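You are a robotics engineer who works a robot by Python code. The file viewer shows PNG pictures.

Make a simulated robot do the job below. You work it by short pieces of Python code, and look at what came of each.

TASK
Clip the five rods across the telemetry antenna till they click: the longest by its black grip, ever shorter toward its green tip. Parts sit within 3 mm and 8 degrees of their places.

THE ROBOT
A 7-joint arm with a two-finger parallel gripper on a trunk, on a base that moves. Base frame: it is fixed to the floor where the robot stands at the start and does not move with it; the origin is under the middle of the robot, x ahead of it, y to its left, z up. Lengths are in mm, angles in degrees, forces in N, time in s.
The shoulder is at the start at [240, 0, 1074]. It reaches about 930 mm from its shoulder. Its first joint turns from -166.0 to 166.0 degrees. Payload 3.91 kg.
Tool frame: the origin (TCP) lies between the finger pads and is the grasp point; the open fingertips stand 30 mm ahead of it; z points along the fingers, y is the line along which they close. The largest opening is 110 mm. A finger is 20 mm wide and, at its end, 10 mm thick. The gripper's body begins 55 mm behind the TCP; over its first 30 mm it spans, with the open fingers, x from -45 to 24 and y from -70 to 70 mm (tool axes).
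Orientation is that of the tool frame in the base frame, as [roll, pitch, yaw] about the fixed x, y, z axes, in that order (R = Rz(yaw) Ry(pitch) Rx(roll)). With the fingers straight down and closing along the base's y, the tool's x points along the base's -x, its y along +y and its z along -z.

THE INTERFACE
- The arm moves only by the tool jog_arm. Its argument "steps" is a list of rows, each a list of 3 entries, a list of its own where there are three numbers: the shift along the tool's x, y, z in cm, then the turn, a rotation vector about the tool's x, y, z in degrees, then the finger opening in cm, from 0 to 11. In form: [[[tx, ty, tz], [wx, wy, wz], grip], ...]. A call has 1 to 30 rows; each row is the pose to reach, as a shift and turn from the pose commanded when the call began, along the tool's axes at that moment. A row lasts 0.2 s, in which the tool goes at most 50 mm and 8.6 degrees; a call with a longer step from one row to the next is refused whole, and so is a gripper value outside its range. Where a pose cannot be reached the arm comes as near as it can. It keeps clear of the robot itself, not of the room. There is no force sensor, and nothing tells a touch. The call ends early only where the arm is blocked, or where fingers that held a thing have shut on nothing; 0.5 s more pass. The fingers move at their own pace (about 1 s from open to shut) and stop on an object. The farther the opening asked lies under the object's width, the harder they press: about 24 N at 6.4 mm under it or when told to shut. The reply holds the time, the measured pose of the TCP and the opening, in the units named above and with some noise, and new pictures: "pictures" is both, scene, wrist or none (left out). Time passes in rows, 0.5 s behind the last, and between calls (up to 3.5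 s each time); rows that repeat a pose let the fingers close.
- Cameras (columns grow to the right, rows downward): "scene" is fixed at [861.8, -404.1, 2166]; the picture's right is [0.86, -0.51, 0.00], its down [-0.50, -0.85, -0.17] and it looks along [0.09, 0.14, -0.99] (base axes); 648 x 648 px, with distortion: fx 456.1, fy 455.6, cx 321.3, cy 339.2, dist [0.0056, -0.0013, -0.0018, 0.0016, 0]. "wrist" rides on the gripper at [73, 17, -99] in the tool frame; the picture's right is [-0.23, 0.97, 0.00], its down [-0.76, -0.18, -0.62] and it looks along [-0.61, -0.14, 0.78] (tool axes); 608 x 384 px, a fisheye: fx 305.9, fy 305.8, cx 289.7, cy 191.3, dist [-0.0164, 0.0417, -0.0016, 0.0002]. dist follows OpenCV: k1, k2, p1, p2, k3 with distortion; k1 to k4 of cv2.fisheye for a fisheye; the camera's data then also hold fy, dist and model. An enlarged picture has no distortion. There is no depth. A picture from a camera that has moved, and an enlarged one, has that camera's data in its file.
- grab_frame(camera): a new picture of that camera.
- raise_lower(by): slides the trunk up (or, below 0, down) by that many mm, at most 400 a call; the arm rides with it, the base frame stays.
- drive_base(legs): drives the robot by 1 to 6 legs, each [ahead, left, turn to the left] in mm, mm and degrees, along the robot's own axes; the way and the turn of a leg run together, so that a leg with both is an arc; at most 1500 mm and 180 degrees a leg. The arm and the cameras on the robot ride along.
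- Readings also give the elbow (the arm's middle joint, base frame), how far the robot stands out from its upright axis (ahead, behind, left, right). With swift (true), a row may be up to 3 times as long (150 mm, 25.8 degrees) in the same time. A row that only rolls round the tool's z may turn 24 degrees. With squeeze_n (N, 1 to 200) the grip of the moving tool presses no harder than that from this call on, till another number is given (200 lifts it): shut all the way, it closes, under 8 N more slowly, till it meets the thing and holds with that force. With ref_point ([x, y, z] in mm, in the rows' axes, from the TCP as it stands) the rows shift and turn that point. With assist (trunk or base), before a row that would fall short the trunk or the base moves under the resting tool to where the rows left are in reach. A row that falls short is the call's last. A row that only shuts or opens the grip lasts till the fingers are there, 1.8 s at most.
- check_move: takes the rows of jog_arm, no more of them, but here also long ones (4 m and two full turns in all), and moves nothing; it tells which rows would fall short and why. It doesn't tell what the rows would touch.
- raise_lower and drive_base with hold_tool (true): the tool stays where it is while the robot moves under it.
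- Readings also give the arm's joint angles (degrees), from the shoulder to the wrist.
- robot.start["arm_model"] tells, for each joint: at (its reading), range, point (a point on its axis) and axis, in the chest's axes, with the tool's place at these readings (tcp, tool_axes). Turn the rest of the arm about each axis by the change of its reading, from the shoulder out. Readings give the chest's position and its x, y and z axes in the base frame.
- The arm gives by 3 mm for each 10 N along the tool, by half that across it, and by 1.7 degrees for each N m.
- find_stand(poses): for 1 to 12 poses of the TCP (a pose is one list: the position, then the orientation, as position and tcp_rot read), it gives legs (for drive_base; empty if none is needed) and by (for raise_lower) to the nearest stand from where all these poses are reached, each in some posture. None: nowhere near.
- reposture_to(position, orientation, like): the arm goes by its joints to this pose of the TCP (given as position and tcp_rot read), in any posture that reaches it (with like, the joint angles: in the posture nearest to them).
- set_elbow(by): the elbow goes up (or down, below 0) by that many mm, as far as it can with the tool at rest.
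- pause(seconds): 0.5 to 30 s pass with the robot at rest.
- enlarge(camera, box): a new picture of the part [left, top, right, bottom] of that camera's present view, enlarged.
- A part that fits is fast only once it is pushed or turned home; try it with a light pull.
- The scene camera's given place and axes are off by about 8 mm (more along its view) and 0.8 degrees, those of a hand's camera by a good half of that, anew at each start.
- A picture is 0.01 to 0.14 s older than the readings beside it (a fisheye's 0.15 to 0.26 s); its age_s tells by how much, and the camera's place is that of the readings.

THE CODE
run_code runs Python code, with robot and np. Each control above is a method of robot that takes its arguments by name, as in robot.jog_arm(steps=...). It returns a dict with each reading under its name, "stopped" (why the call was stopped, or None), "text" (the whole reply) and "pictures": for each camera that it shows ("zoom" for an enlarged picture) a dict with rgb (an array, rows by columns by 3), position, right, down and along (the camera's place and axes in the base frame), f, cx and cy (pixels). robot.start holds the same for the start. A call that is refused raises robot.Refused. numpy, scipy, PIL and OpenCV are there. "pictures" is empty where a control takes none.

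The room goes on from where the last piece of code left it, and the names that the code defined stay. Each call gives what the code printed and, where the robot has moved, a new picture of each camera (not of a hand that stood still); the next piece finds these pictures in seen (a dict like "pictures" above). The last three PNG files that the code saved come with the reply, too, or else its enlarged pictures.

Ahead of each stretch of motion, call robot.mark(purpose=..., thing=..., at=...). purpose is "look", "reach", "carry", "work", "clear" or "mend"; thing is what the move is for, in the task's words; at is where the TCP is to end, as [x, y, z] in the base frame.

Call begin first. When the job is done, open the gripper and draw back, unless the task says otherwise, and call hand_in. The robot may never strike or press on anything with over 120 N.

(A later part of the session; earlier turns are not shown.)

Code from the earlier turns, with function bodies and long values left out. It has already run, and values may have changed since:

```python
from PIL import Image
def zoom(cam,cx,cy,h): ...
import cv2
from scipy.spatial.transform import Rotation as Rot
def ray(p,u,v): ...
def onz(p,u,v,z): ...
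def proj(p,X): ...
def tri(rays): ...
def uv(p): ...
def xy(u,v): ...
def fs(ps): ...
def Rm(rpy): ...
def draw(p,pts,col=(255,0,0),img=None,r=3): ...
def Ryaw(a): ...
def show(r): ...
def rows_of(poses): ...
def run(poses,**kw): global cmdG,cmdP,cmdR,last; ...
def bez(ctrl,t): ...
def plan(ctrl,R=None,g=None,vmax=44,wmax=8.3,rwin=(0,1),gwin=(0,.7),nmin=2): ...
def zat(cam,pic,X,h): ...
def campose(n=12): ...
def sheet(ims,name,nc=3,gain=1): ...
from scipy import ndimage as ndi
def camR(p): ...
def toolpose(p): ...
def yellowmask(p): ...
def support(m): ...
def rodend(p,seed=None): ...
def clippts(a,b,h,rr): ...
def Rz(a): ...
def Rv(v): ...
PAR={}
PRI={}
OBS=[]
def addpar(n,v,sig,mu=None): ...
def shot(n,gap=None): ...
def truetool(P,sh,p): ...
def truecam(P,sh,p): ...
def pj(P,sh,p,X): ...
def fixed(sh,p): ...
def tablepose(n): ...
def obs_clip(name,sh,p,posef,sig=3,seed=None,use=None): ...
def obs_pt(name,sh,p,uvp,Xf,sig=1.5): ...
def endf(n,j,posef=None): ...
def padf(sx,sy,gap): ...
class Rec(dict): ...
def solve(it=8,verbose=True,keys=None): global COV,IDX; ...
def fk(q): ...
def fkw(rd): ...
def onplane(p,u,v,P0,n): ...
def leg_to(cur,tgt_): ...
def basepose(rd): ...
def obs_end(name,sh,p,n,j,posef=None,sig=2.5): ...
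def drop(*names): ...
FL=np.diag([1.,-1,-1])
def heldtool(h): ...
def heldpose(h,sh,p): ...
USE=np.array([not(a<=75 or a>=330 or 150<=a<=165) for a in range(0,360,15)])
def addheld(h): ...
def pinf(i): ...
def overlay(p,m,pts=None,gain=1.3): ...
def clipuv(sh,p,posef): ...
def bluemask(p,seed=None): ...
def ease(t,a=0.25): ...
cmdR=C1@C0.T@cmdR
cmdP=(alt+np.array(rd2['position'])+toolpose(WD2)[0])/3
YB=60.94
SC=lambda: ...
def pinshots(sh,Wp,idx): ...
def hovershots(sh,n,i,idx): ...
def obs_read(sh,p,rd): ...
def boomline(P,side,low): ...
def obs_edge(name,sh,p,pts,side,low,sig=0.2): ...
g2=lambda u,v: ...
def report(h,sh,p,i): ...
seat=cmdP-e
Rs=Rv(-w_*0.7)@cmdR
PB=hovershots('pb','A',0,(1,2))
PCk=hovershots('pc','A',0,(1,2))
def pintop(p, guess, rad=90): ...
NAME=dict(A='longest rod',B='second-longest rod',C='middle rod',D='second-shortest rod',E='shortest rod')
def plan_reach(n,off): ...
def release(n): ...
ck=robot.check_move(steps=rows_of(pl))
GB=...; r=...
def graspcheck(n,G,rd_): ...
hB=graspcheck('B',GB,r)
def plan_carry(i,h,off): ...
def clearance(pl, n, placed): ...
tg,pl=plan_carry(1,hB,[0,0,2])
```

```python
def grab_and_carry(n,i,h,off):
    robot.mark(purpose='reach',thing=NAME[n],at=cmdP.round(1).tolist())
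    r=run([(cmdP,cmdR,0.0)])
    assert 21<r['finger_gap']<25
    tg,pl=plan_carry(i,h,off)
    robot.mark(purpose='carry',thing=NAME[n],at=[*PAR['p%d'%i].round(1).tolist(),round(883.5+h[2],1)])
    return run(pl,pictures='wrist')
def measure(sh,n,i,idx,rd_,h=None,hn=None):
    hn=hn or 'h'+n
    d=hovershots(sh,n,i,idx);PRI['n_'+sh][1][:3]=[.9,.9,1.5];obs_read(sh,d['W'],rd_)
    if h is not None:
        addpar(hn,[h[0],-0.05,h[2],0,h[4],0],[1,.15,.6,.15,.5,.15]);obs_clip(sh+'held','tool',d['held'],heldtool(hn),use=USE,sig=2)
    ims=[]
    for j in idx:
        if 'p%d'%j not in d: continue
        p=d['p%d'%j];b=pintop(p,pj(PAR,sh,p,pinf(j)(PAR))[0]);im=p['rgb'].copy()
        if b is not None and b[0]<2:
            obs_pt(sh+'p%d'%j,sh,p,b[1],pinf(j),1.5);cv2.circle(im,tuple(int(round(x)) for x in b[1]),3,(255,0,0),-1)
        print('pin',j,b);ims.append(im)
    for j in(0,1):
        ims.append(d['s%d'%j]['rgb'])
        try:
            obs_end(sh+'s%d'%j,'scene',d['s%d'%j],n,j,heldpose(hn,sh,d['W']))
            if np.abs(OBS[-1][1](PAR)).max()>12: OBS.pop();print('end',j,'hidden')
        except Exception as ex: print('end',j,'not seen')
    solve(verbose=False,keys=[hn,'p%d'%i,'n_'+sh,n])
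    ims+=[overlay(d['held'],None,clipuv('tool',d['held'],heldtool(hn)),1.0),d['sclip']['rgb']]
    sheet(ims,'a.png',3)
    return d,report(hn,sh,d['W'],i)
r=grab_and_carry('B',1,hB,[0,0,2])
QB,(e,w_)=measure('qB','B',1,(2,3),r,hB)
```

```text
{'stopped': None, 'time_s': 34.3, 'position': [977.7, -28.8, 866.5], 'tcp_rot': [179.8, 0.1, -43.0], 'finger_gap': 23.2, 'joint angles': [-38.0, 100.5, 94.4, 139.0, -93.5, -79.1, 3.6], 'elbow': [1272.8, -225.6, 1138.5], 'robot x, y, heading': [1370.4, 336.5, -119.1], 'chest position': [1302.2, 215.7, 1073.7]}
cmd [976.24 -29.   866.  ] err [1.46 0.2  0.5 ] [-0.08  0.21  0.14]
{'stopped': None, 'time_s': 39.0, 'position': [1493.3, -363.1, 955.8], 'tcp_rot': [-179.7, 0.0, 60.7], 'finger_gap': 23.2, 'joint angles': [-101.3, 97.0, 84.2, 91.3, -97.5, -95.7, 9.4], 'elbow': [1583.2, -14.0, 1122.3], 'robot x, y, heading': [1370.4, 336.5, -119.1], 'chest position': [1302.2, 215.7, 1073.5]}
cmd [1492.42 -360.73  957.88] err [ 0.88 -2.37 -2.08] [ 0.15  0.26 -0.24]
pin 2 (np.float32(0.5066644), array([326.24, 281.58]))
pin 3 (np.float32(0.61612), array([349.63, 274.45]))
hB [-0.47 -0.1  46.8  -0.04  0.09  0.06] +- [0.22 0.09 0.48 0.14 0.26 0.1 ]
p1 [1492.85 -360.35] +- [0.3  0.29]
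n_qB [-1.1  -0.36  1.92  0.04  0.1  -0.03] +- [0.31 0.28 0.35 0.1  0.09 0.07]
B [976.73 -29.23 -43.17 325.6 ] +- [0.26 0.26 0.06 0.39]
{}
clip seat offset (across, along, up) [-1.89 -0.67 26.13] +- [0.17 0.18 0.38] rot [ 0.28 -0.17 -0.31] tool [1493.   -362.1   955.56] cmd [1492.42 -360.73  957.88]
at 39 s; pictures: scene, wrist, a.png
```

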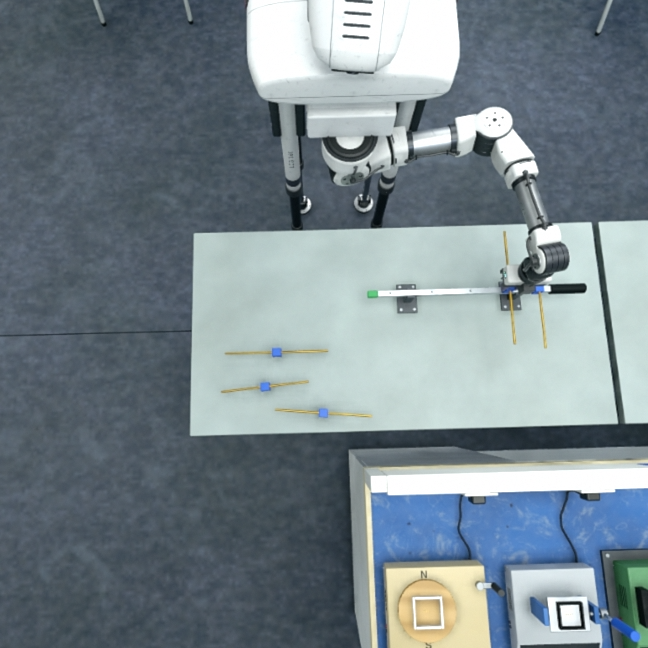

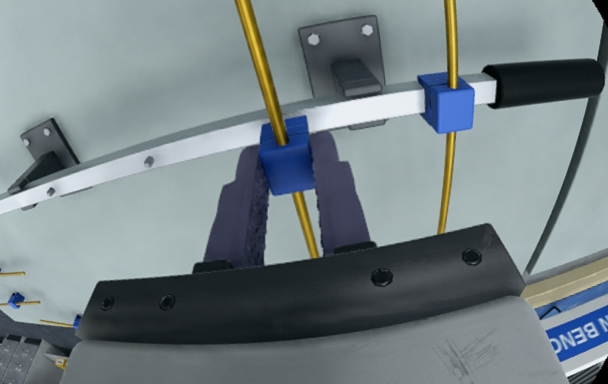

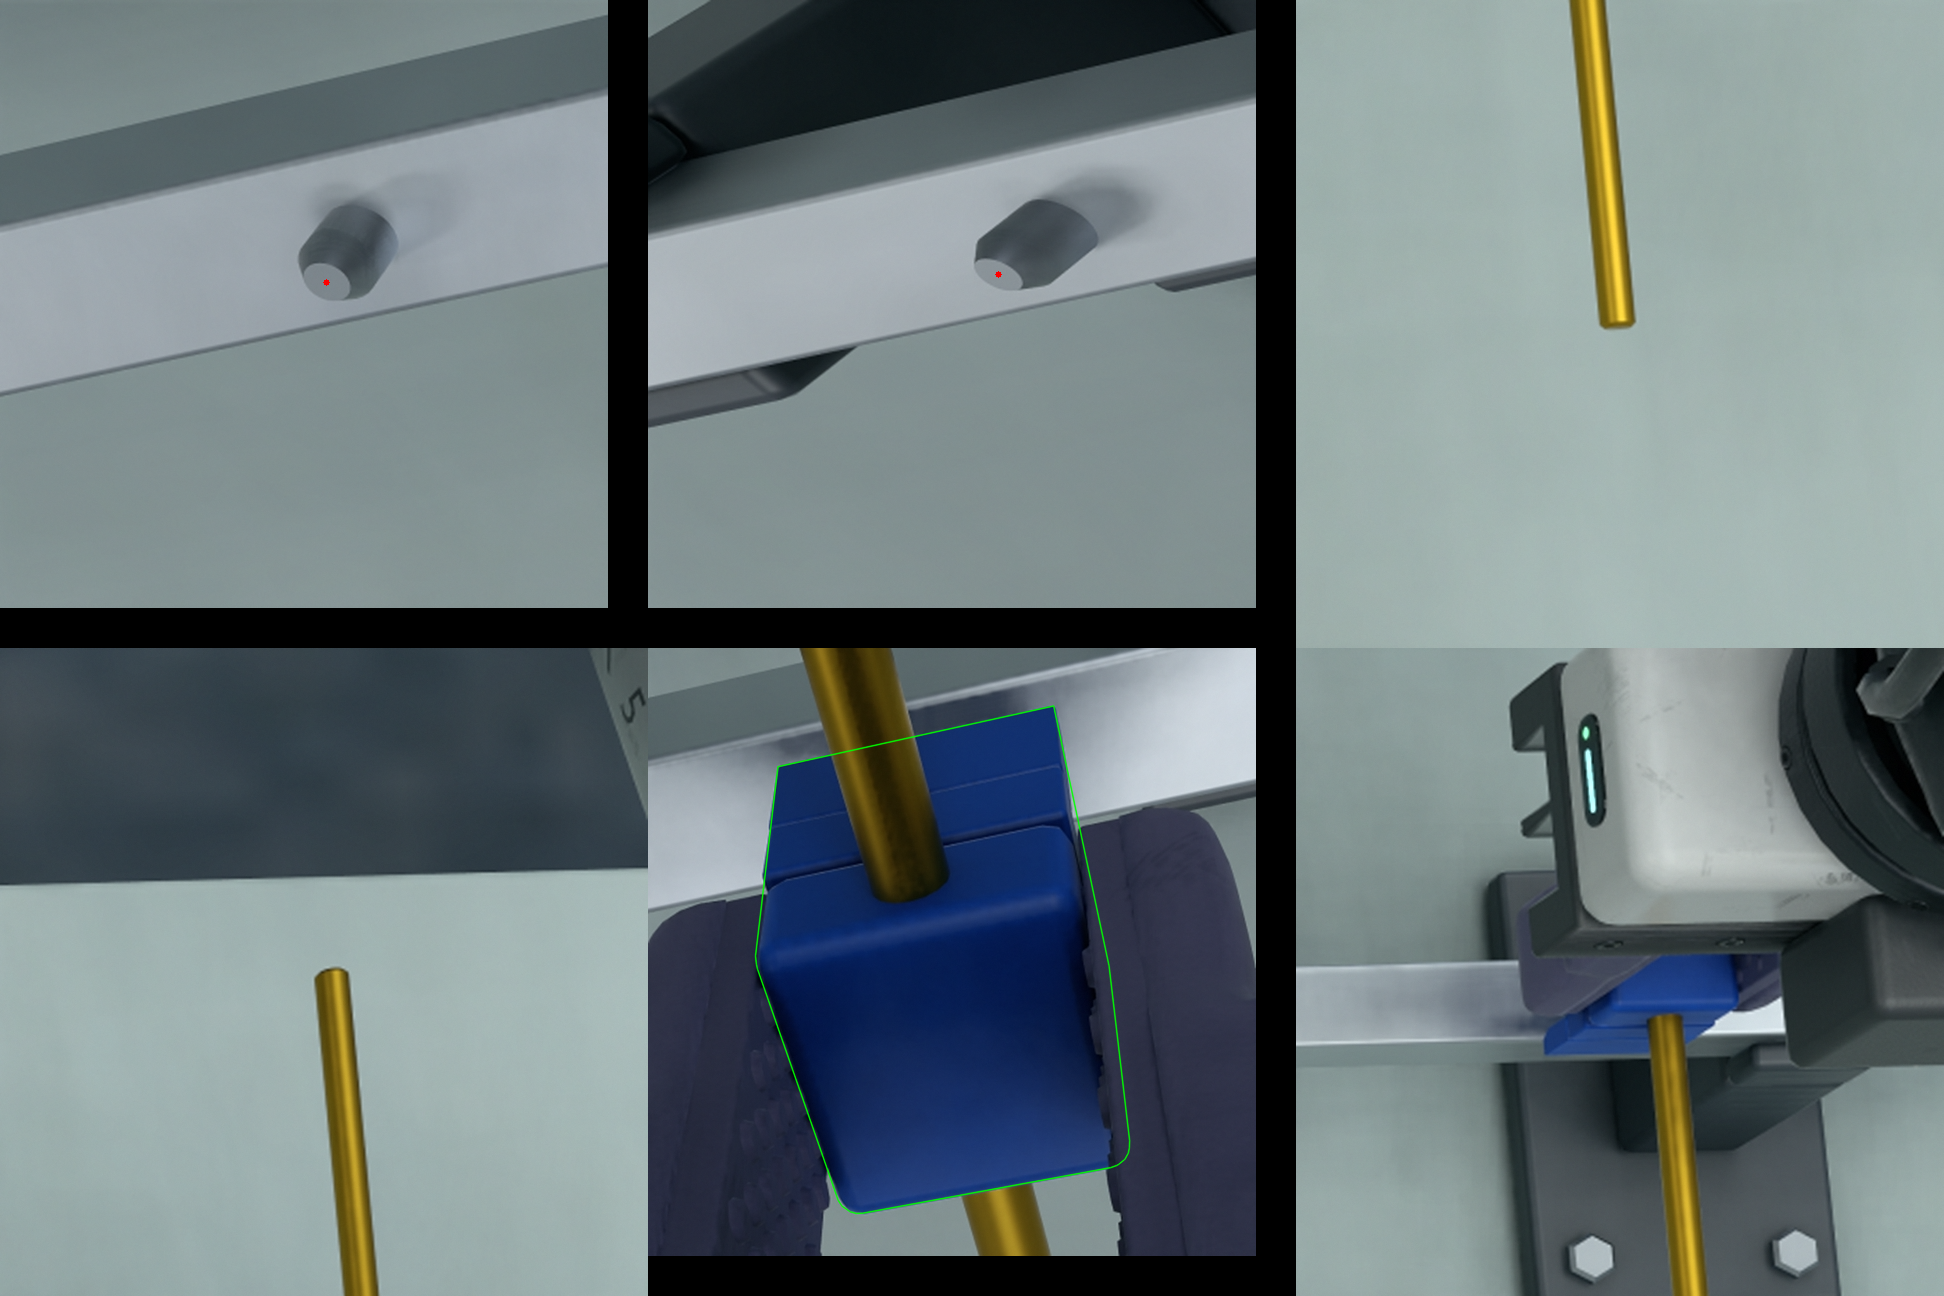

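```python
def press_pull(n,i,e,w_,zh):
    global seat,Rs
    seat=cmdP-e;Rs=Rv(-w_*[0.5,0.5,0.8])@cmdR;zs=zh-e[2]
    robot.mark(purpose='work',thing=NAME[n],at=[*PAR['p%d'%i].round(1).tolist(),round(zs,1)])
    r1=run([(seat+[0,0,dz],Rs,0.0) for dz in(21,15,9,4,0,-3,-5.5,-7,-7.5)]);a=zoom('wrist',290,155,48)
    print('above seat',r1['position'][2]-zs)
    if r1['position'][2]-zs>1.8 or r1['stopped']: return r1
    r2=run([(seat+[0,0,dz],Rs,0.0) for dz in(-2,2,3.2)],pictures='wrist');b=zoom('wrist',290,155,48)
    print('rise under pull',r2['position'][2]-r1['position'][2]);sheet([a['rgb'],b['rgb']],'b.png',2)
    return r2
r=press_pull('B',1,e,w_,r['position'][2])
RB,_=measure('rB','B',1,(2,3),r)
```

```text
{'stopped': None, 'time_s': 40.8, 'position': [1494.1, -360.1, 929.4], 'tcp_rot': [179.8, 0.2, 61.2], 'finger_gap': 23.2, 'joint angles': [-101.9, 95.4, 86.4, 92.8, -95.4, -93.2, 8.4], 'elbow': [1586.6, -12.3, 1110.9], 'robot x, y, heading': [1370.4, 336.5, -119.1], 'chest position': [1301.6, 217.0, 1074.6]}
cmd [1492.75 -358.75  924.24] err [ 1.35 -1.35  5.16] [-0.13 -0.    0.01]
above seat -0.26637191585246
{'stopped': None, 'time_s': 41.5, 'position': [1494.1, -360.2, 929.4], 'tcp_rot': [179.8, 0.1, 61.2], 'finger_gap': 23.2, 'joint angles': [-102.0, 95.4, 86.1, 93.1, -95.5, -93.4, 8.3], 'elbow': [1588.0, -10.1, 1110.9], 'robot x, y, heading': [1370.5, 336.5, -119.1], 'chest position': [1302.6, 216.6, 1072.5]}
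cmd [1492.75 -358.75  934.94] err [ 1.35 -1.45 -5.54] [-0.04 -0.05  0.01]
rise under pull 0.0
pin 2 (np.float32(0.53786755), array([303.59, 305.48]))
pin 3 (np.float32(0.85789853), array([295.73, 302.29]))
hB [-0.47 -0.1  46.8  -0.04  0.12  0.07] +- [0.22 0.09 0.48 0.14 0.24 0.1 ]
p1 [1492.9  -360.28] +- [0.28 0.27]
n_rB [-0.75 -0.48 -1.45 -0.03 -0.02 -0.02] +- [0.27 0.24 0.31 0.09 0.08 0.06]
B [976.75 -29.19 -43.17 325.61] +- [0.25 0.26 0.06 0.38]
{}
clip seat offset (across, along, up) [ 0.   -0.2   0.26] +- [0.17 0.18 0.36] rot [-0.23 -0.04  0.17] tool [1493.33 -359.9   929.68] cmd [1492.75 -358.75  934.94]
at 42 s; pictures: scene, wrist, b.png, a.png
```

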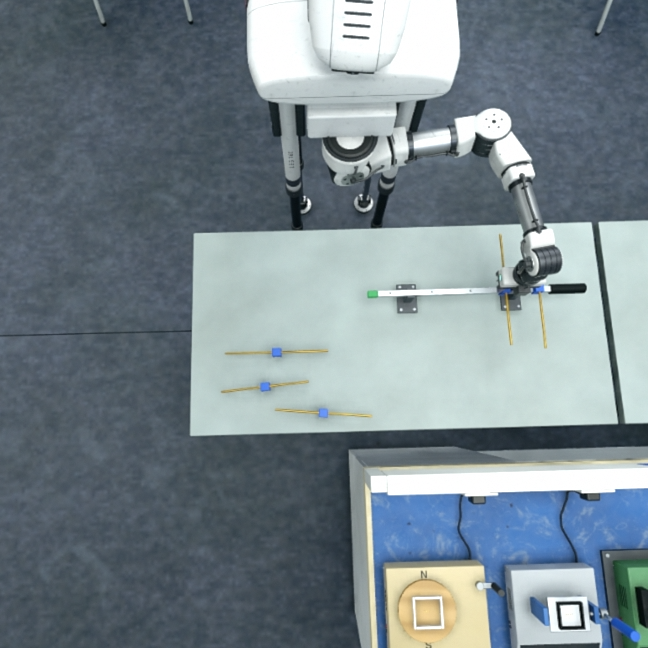

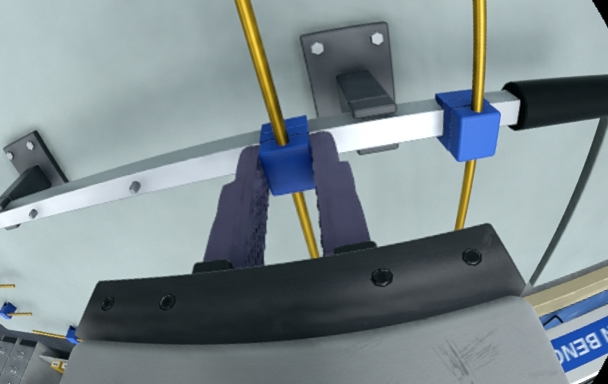

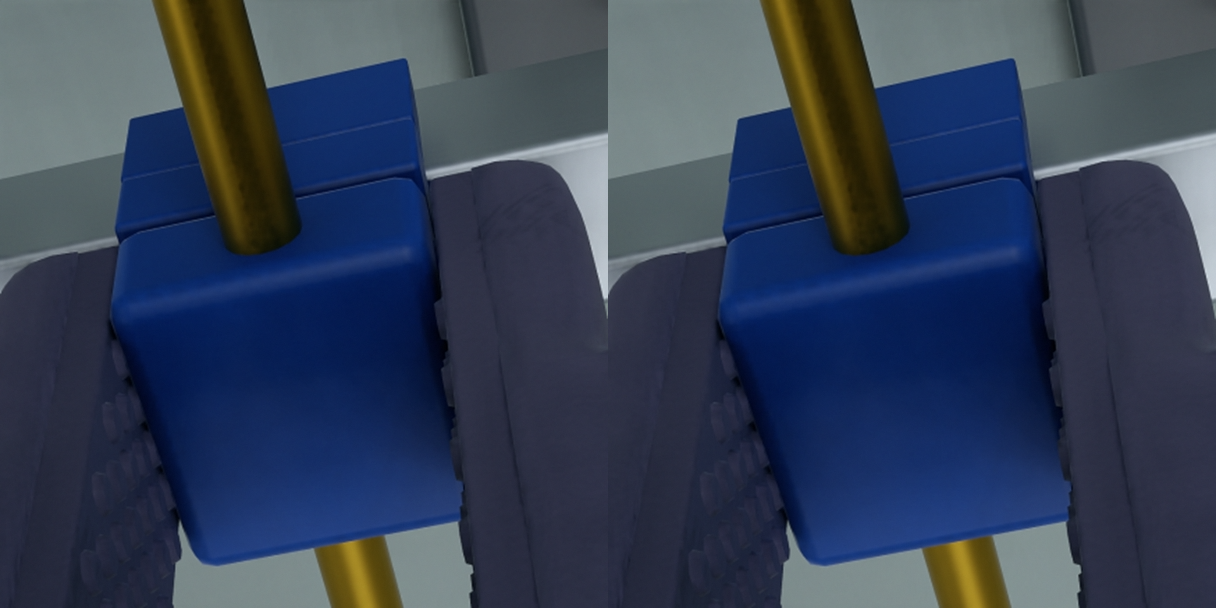

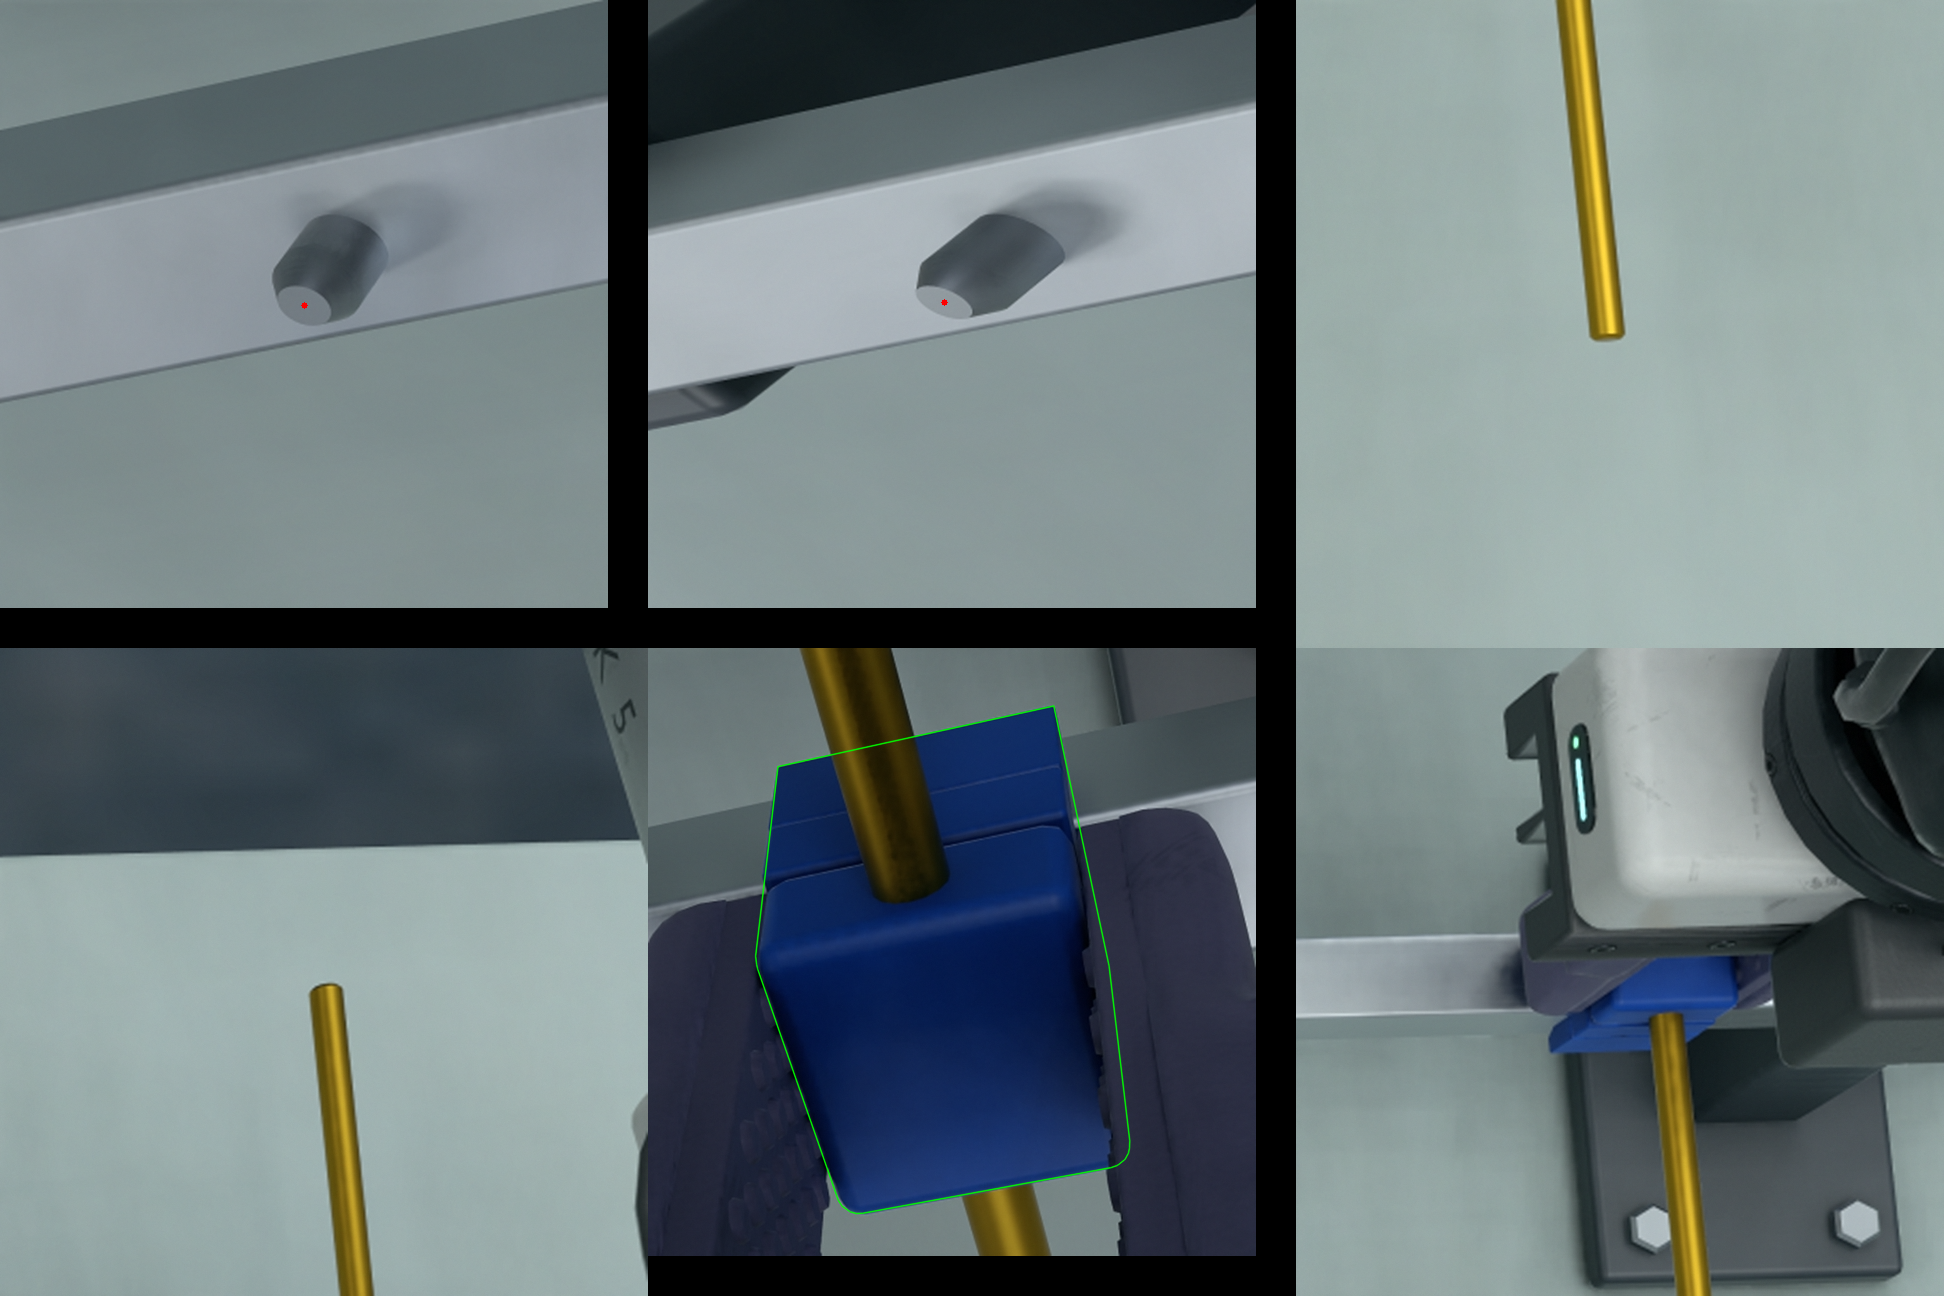

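```python
def next_rod(prev,n,off):
    release(prev)
    tg,pl=plan_reach(n,off)
    ck=robot.check_move(steps=rows_of(pl));print(len(pl),ck['text'])
    assert ck['text'].startswith('every') and last['finger_gap']>40
    robot.mark(purpose='reach',thing=NAME[n],at=tg.round(1).tolist())
    r=run(pl,pictures='wrist');G=zoom('wrist',290,155,48)
    return r,G,graspcheck(n,G,r)
r,GC,hC=next_rod('B','C',[0,0.3,1.3])
tg,pl=plan_carry(2,hC,[-0.3,1,2])
print(len(pl),tg);clearance(pl,'C','AB');print(robot.check_move(steps=rows_of(pl))['text'])
```

```text
{'stopped': None, 'time_s': 42.4, 'position': [1492.9, -360.3, 928.7], 'tcp_rot': [179.8, 0.1, 61.2], 'finger_gap': 46.5, 'joint angles': [-102.0, 95.2, 86.2, 93.2, -95.3, -93.4, 8.1], 'elbow': [1587.0, -11.0, 1109.5], 'robot x, y, heading': [1370.4, 336.5, -119.1], 'chest position': [1302.4, 216.9, 1072.9]}
cmd [1492.75 -358.75  931.74] err [ 0.15 -1.55 -3.04] [-0.04 -0.05  0.01]
24 every row is in reach
{'stopped': None, 'time_s': 47.5, 'position': [842.0, -176.8, 865.7], 'tcp_rot': [179.9, 0.2, -29.2], 'finger_gap': 46.5, 'joint angles': [-26.1, 94.7, 94.4, 101.1, -93.8, -84.6, 15.3], 'elbow': [1201.0, -226.5, 1101.0], 'robot x, y, heading': [1370.4, 336.5, -119.1], 'chest position': [1303.0, 215.9, 1073.4]}
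cmd [ 842.51 -175.37  866.3 ] err [-0.51 -1.43 -0.6 ] [ 0.01  0.22 -0.08]
zt [818.84] +- [0.57]
C [ 842.64 -175.62  -29.13  301.73] +- [0.23 0.22 0.05 0.35]
n_gC [-0.21 -1.06  0.42  0.    0.04  0.  ] +- [0.27 0.26 0.32 0.1  0.1  0.11]
{}
clip in tool [ 0.44 -1.18 46.65  0.02  0.18  0.07]
21 [1409.55 -313.55  957.41]
[ 86.  85.  90. 106. 125. 106.  93.  88.  91.  94.  88.  81.  75.  68.  62.  55.  44.  31.  22.  19.  18.] shoulder 340
every row is in reach
at 48 s; pictures: scene, wrist, 182_zoom.png
```

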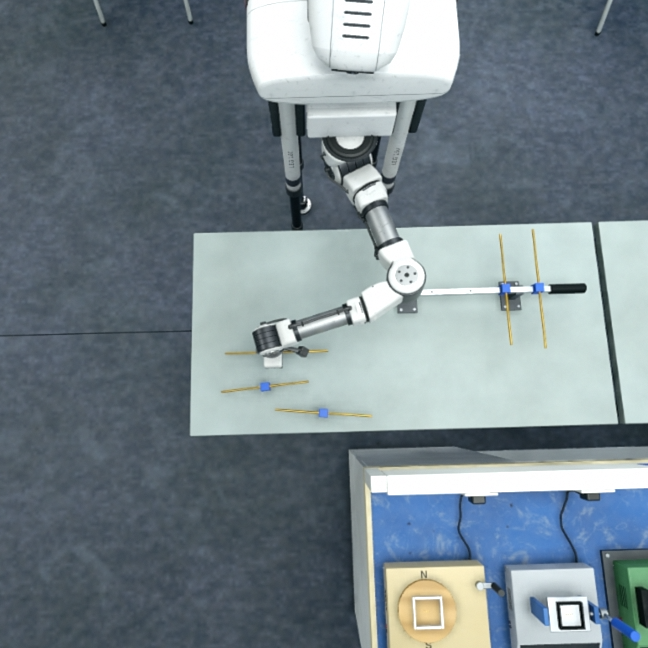

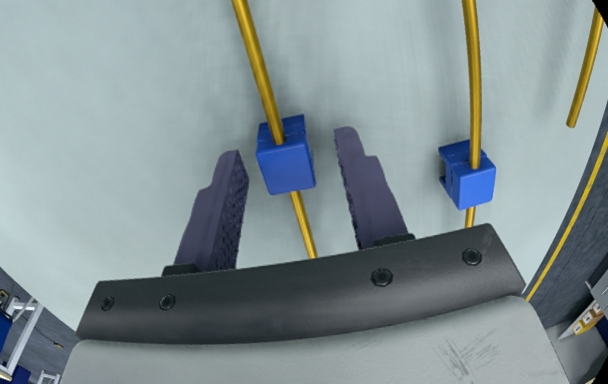

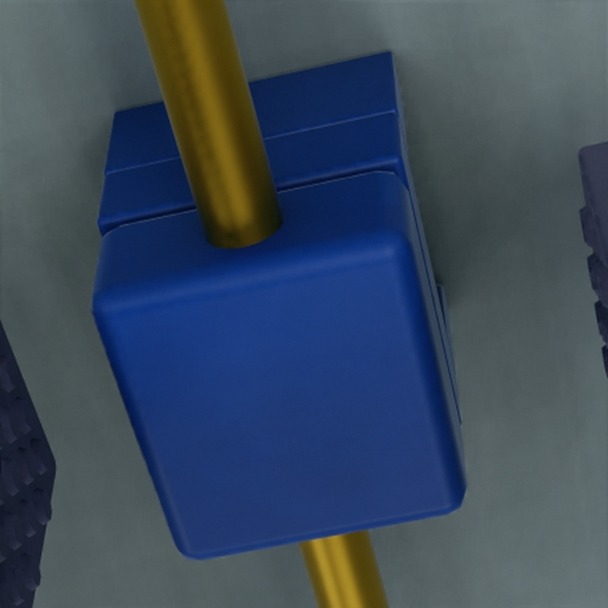

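```python
r=grab_and_carry('C',2,hC,[-0.2,1.4,2])
QC,(e,w_)=measure('qC','C',2,(3,4),r,hC)
```

```text
{'stopped': None, 'time_s': 48.5, 'position': [842.0, -176.8, 865.7], 'tcp_rot': [-180.0, 0.2, -29.2], 'finger_gap': 23.1, 'joint angles': [-26.1, 94.7, 94.3, 101.1, -93.8, -84.6, 15.3], 'elbow': [1201.0, -226.5, 1101.0], 'robot x, y, heading': [1370.4, 336.5, -119.1], 'chest position': [1303.0, 215.9, 1073.4]}
cmd [ 842.51 -175.37  866.3 ] err [-0.51 -1.43 -0.6 ] [ 0.1   0.17 -0.08]
{'stopped': None, 'time_s': 53.1, 'position': [1410.0, -314.5, 955.3], 'tcp_rot': [179.9, 0.3, 60.9], 'finger_gap': 23.1, 'joint angles': [-103.7, 97.8, 82.7, 108.7, -99.7, -94.0, -5.9], 'elbow': [1589.3, 1.0, 1128.5], 'robot x, y, heading': [1370.4, 336.5, -119.1], 'chest position': [1303.0, 215.9, 1073.6]}
cmd [1409.65 -313.15  957.41] err [ 0.35 -1.35 -2.11] [-0.31  0.06 -0.04]
pin 3 (np.float32(0.5250109), array([307.61, 296.23]))
pin 4 (np.float32(0.5915217), array([319.34, 278.58]))
hC [-0.11 -0.12 46.52 -0.03  0.22  0.01] +- [0.21 0.09 0.41 0.14 0.27 0.1 ]
p2 [1410.14 -314.17] +- [0.24 0.23]
n_qC [-0.55 -0.77  0.62 -0.06  0.03  0.07] +- [0.27 0.24 0.33 0.1  0.08 0.07]
C [ 842.65 -175.64  -29.13  301.73] +- [0.23 0.21 0.05 0.32]
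{}
clip seat offset (across, along, up) [-0.31  0.11 25.81] +- [0.17 0.18 0.38] rot [-0.06  0.06 -0.1 ] tool [1410.14 -314.15  954.87] cmd [1409.65 -313.15  957.41]
at 53 s; pictures: scene, wrist, a.png
```

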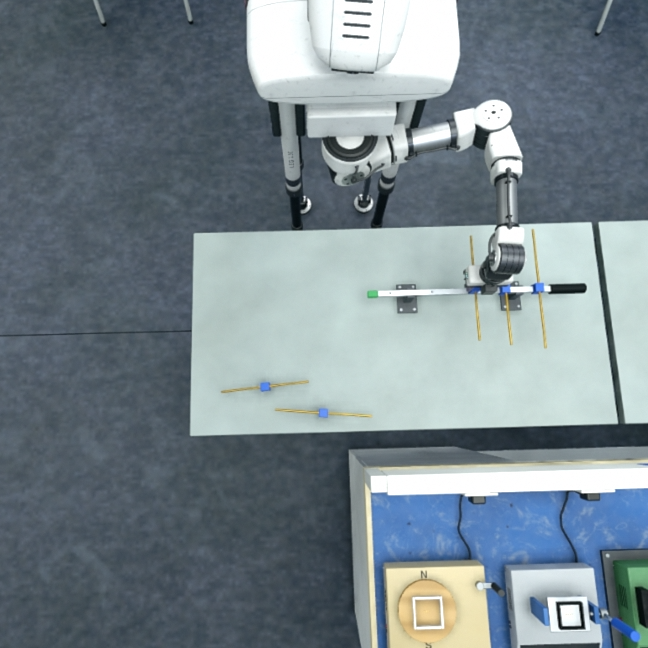

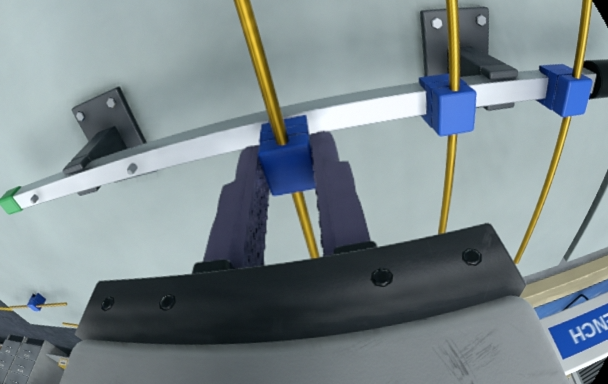

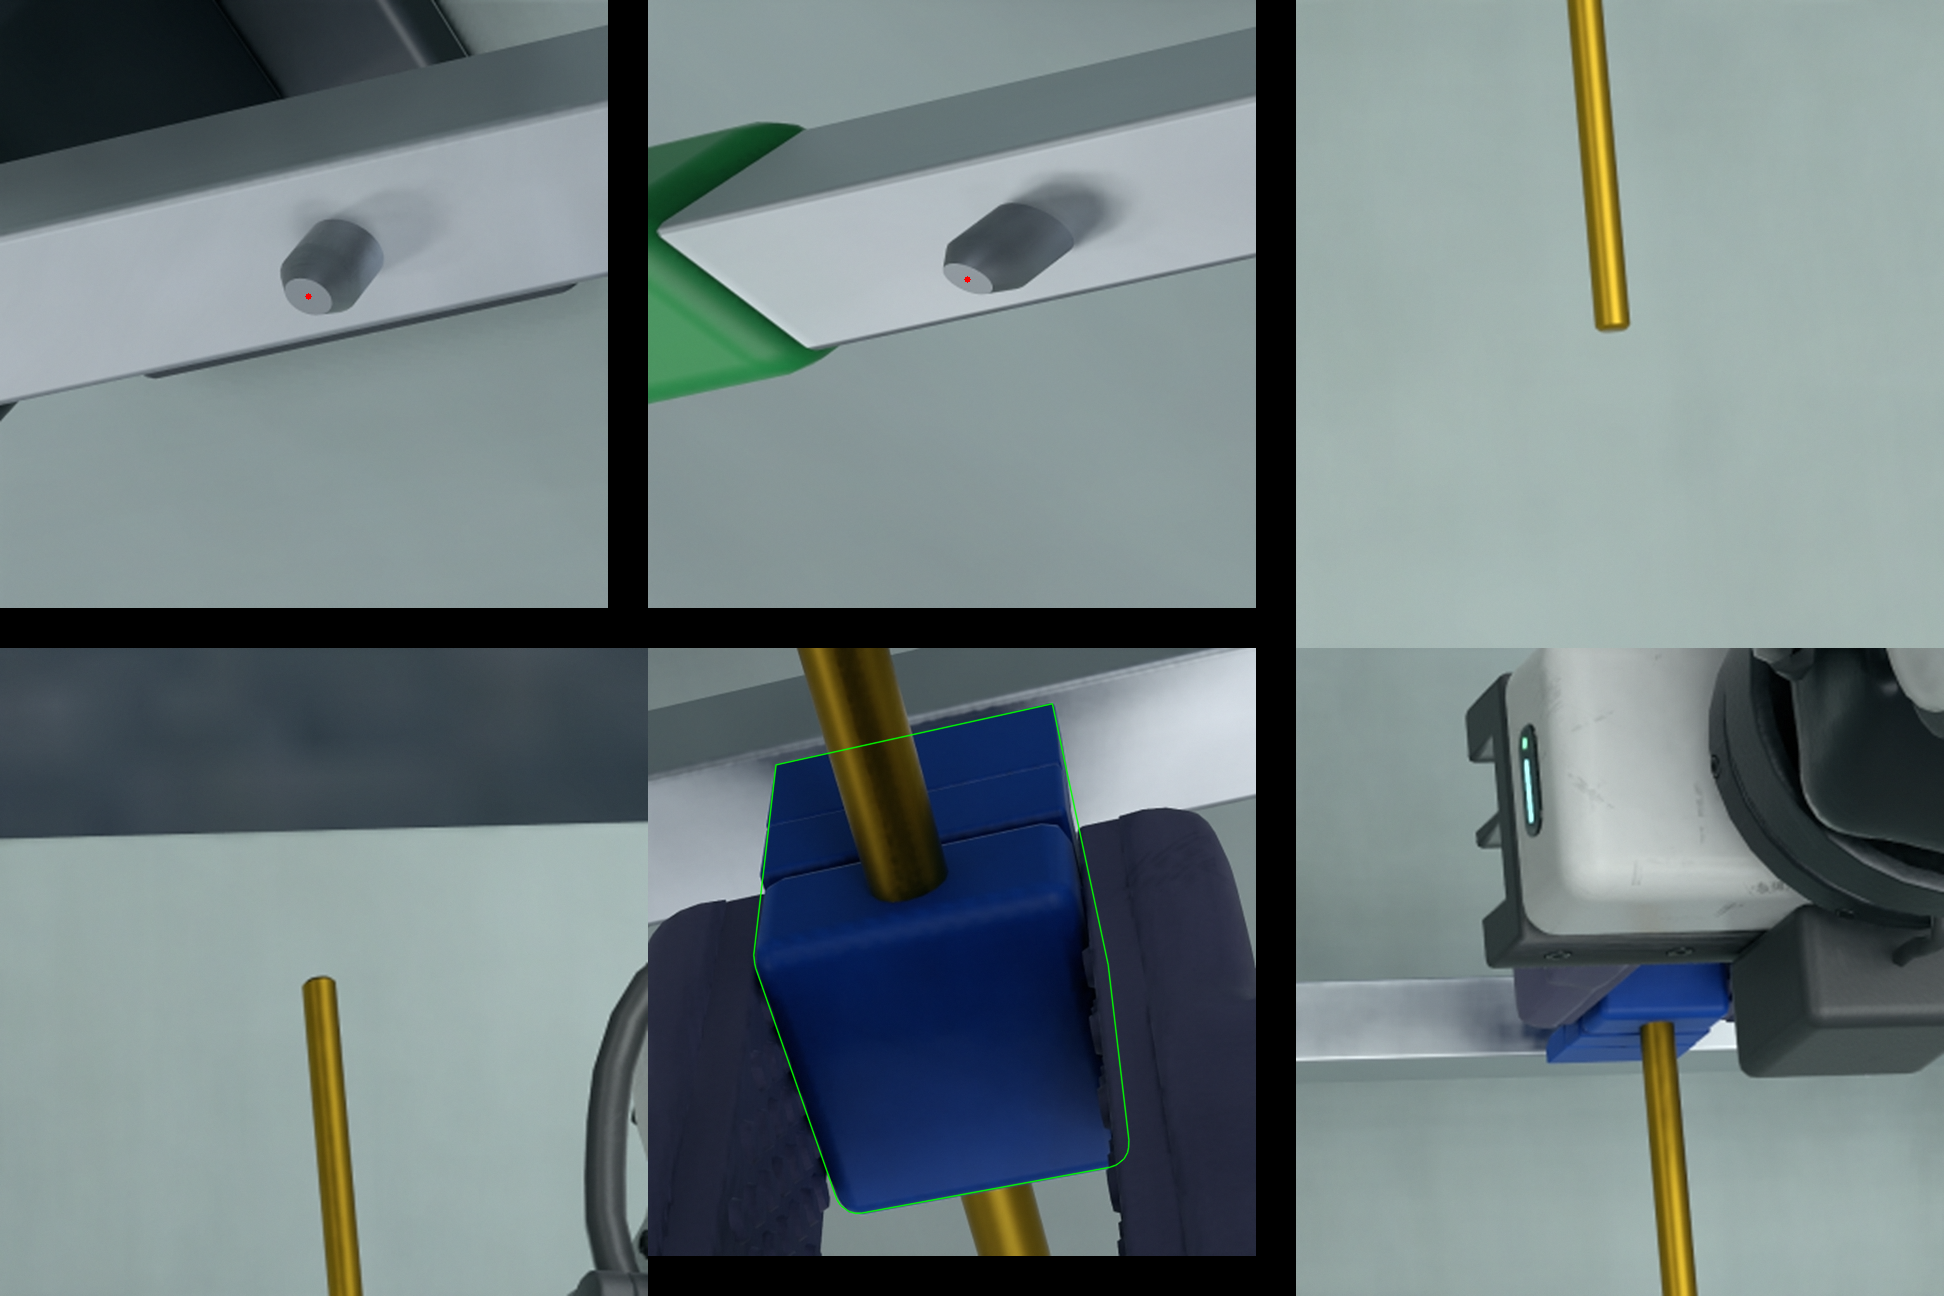

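```python
r=press_pull('C',2,e,w_,r['position'][2])
RC,_=measure('rC','C',2,(3,4),r)
import os;os.remove('a.png')
```

```text
{'stopped': None, 'time_s': 55.1, 'position': [1409.6, -313.3, 930.3], 'tcp_rot': [179.9, 0.5, 60.8], 'finger_gap': 23.1, 'joint angles': [-103.8, 95.4, 84.9, 109.6, -96.6, -92.5, -6.2], 'elbow': [1591.7, -1.4, 1112.1], 'robot x, y, heading': [1370.4, 336.5, -119.1], 'chest position': [1301.6, 217.4, 1074.7]}
cmd [1409.9  -312.94  924.1 ] err [-0.3  -0.36  6.2 ] [-0.53  0.14 -0.22]
above seat 0.8123199571881514
{'stopped': None, 'time_s': 55.9, 'position': [1409.7, -313.4, 930.3], 'tcp_rot': [179.9, 0.4, 60.8], 'finger_gap': 23.1, 'joint angles': [-103.9, 95.6, 85.1, 109.7, -96.8, -92.3, -6.2], 'elbow': [1592.2, 2.1, 1114.7], 'robot x, y, heading': [1370.5, 336.5, -119.1], 'chest position': [1302.4, 214.3, 1075.8]}
cmd [1409.9  -312.94  934.8 ] err [-0.2  -0.46 -4.5 ] [-0.44  0.09 -0.22]
rise under pull 0.0
pin 3 (np.float32(0.73828894), array([333.29, 303.88]))
hC [-0.06 -0.11 46.47 -0.02  0.22  0.02] +- [0.2  0.09 0.4  0.14 0.25 0.09]
p2 [1410.09 -314.24] +- [0.23 0.22]
n_rC [ 0.65  0.77  1.69 -0.02 -0.03  0.02] +- [0.26 0.21 0.29 0.1  0.1  0.07]
C [ 842.63 -175.68  -29.13  301.73] +- [0.23 0.21 0.05 0.32]
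{}
clip seat offset (across, along, up) [-0.12  0.04  0.42] +- [0.17 0.18 0.37] rot [-0.13  0.1  -0.17] tool [1410.18 -314.09  929.48] cmd [1409.9  -312.94  934.8 ]
at 56 s; pictures: scene, wrist, b.png
```

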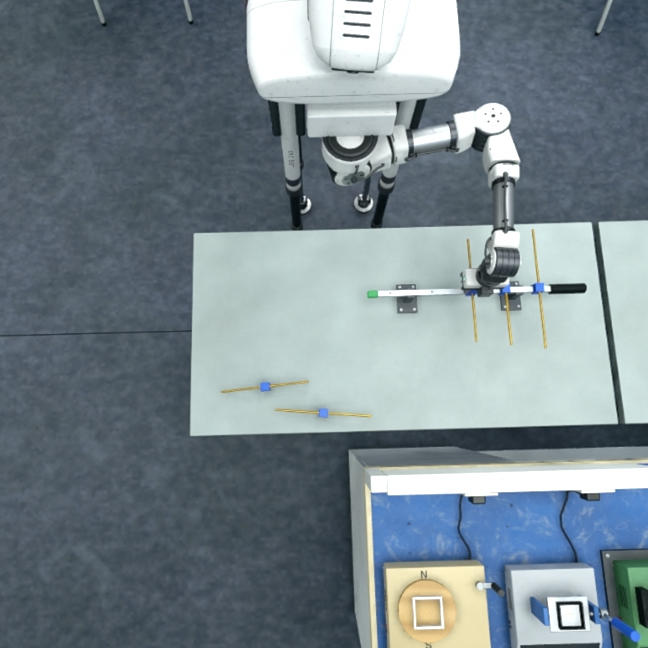

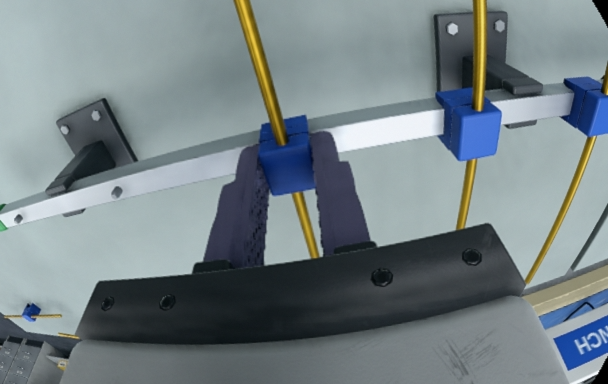

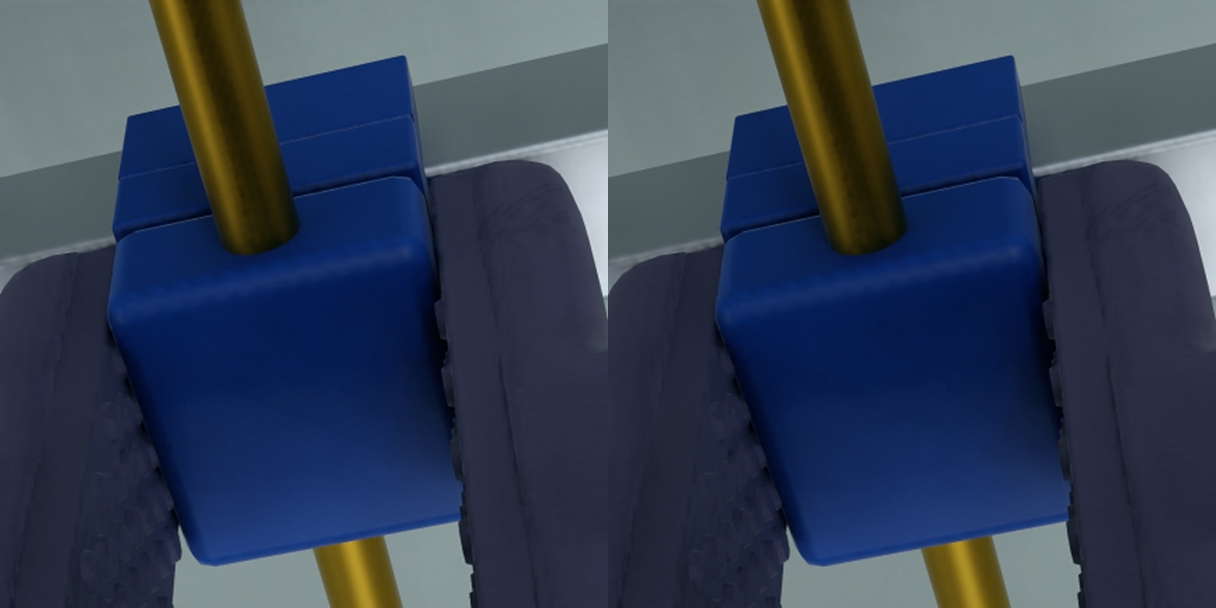

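```python
r,GD,hD=next_rod('C','D',[0.3,1.3,1.7])
tg,pl=plan_carry(3,hD,[-0.2,1.4,2])
print(len(pl),tg);clearance(pl,'D','ABC');print(robot.check_move(steps=rows_of(pl))['text'])
print('farthest v',max(uv(P+R@[sg*139,0,21])[1] for P,R,g in pl for sg in(-1,1)))
```

```text
{'stopped': None, 'time_s': 57.0, 'position': [1410.2, -313.0, 930.7], 'tcp_rot': [-179.8, 0.0, 60.7], 'finger_gap': 46.2, 'joint angles': [-103.7, 95.6, 85.1, 109.4, -97.1, -92.8, -6.0], 'elbow': [1591.9, -1.1, 1117.1], 'robot x, y, heading': [1370.5, 336.5, -119.1], 'chest position': [1302.4, 214.5, 1076.1]}
cmd [1409.9  -312.94  931.6 ] err [ 0.3  -0.06 -0.9 ] [ 0.06  0.16 -0.32]
21 every row is in reach
{'stopped': None, 'time_s': 61.3, 'position': [871.4, -395.1, 866.8], 'tcp_rot': [179.8, 0.0, -34.6], 'finger_gap': 46.2, 'joint angles': [-24.9, 90.4, 91.0, 63.8, -90.7, -89.0, 56.6], 'elbow': [1193.6, -230.2, 1074.6], 'robot x, y, heading': [1370.4, 336.5, -119.1], 'chest position': [1301.8, 216.3, 1074.4]}
cmd [ 870.66 -395.25  866.7 ] err [0.74 0.15 0.1 ] [-0.16  0.11 -0.09]
zt [818.49] +- [0.47]
D [ 870.29 -396.52  -34.52  277.54] +- [0.25 0.24 0.07 0.38]
n_gD [ 0.91 -0.31  1.88 -0.01  0.04  0.05] +- [0.26 0.27 0.3  0.1  0.1  0.11]
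{}
clip in tool [ 0.25  0.95 49.45  0.25 -0.03 -0.13]
20 [1313.52 -259.5   960.2 ]
[ 68.  71.  81.  99. 114. 129. 139. 149. 131. 108.  99.  98.  88.  71.  58.  47.  33.  25.  22.  21.] shoulder 317
every row is in reach
farthest v 576.7397743785519
at 61 s; pictures: scene, wrist, 209_zoom.png
```

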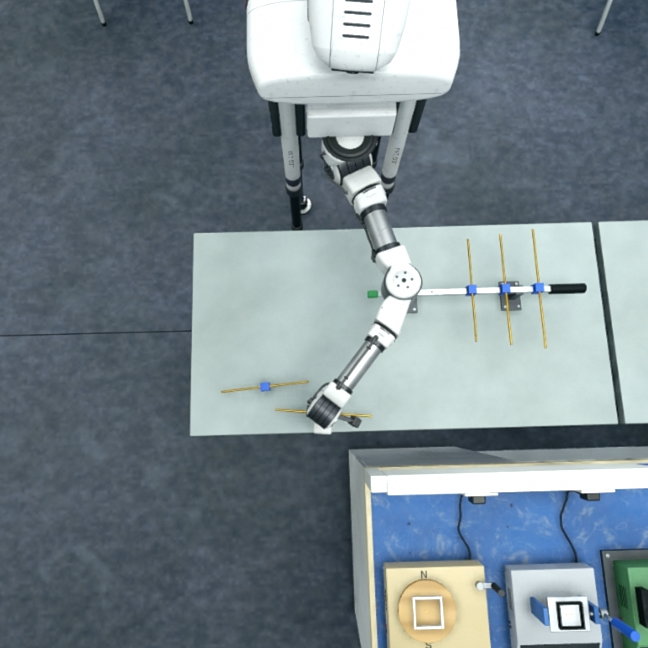

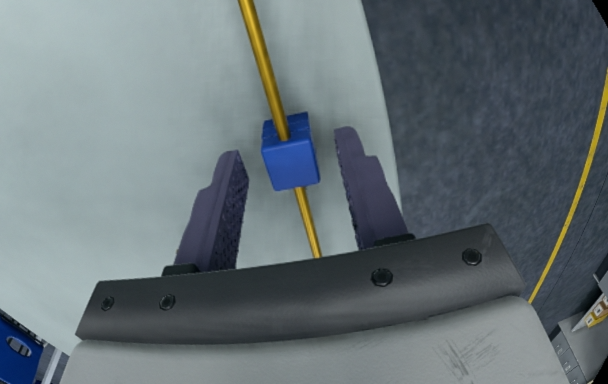

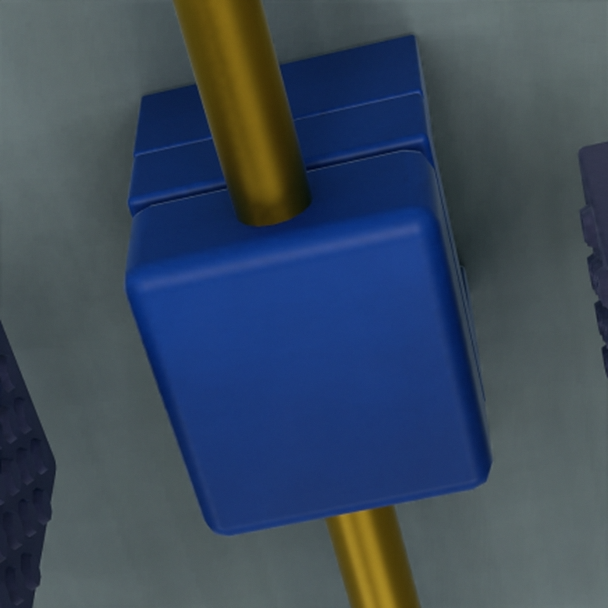

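```python
def grab_and_carry(n,i,h,off):
    d=np.array([0,h[1],h[2]-46.8])
    if abs(d[2])>1.5:
        P=cmdP+cmdR@d;rows=[(P,cmdR,3.6),(P,cmdR,0.0)];h[1:3]-=d[1:]
    else: P=cmdP;rows=[(P,cmdR,0.0)]
    robot.mark(purpose='reach',thing=NAME[n],at=P.round(1).tolist())
    r=run(rows)
    assert 21<r['finger_gap']<25
    tg,pl=plan_carry(i,h,off)
    robot.mark(purpose='carry',thing=NAME[n],at=[*PAR['p%d'%i].round(1).tolist(),round(883+h[2],1)])
    return run(pl,pictures='wrist')
r=grab_and_carry('D',3,hD,[-0.2,1.0,1.5])
QD,(e,w_)=measure('qD','D',3,(4,),r,hD)
```

```text
{'stopped': None, 'time_s': 62.2, 'position': [870.3, -395.4, 863.0], 'tcp_rot': [179.8, 0.0, -34.6], 'finger_gap': 23.4, 'joint angles': [-24.9, 90.1, 91.1, 63.8, -90.5, -88.9, 56.6], 'elbow': [1192.0, -226.7, 1076.5], 'robot x, y, heading': [1370.4, 336.5, -119.1], 'chest position': [1301.8, 216.3, 1074.4]}
cmd [ 870.12 -396.04  864.05] err [ 0.18  0.64 -1.05] [-0.16  0.11 -0.09]
{'stopped': None, 'time_s': 66.6, 'position': [1313.6, -260.3, 954.7], 'tcp_rot': [-179.8, 0.2, 61.1], 'finger_gap': 23.4, 'joint angles': [-100.9, 98.7, 80.6, 123.6, -102.6, -92.6, -23.7], 'elbow': [1578.6, -15.7, 1134.2], 'robot x, y, heading': [1370.4, 336.5, -119.1], 'chest position': [1301.8, 216.3, 1073.9]}
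cmd [1313.52 -259.9   957.04] err [ 0.08 -0.4  -2.34] [-0.08  0.27  0.16]
pin 4 (np.float32(0.7737405), array([331.85, 301.79]))
hD [ 0.08 -0.18 44.42 -0.25 -0.3  -0.16] +- [0.21 0.09 0.39 0.14 0.29 0.1 ]
p3 [1313.85 -260.7 ] +- [0.21 0.19]
n_qD [-1.02  0.13  0.23  0.02  0.09 -0.22] +- [0.27 0.22 0.32 0.1  0.1  0.09]
D [ 870.25 -396.56  -34.52  277.68] +- [0.25 0.24 0.07 0.35]
{'qDheld': 8.6}
clip seat offset (across, along, up) [ 0.67  0.91 28.55] +- [0.18 0.19 0.41] rot [ 0.02  0.45 -0.01] tool [1313.7  -259.9   954.74] cmd [1313.52 -259.9   957.04]
at 67 s; pictures: scene, wrist, a.png
```

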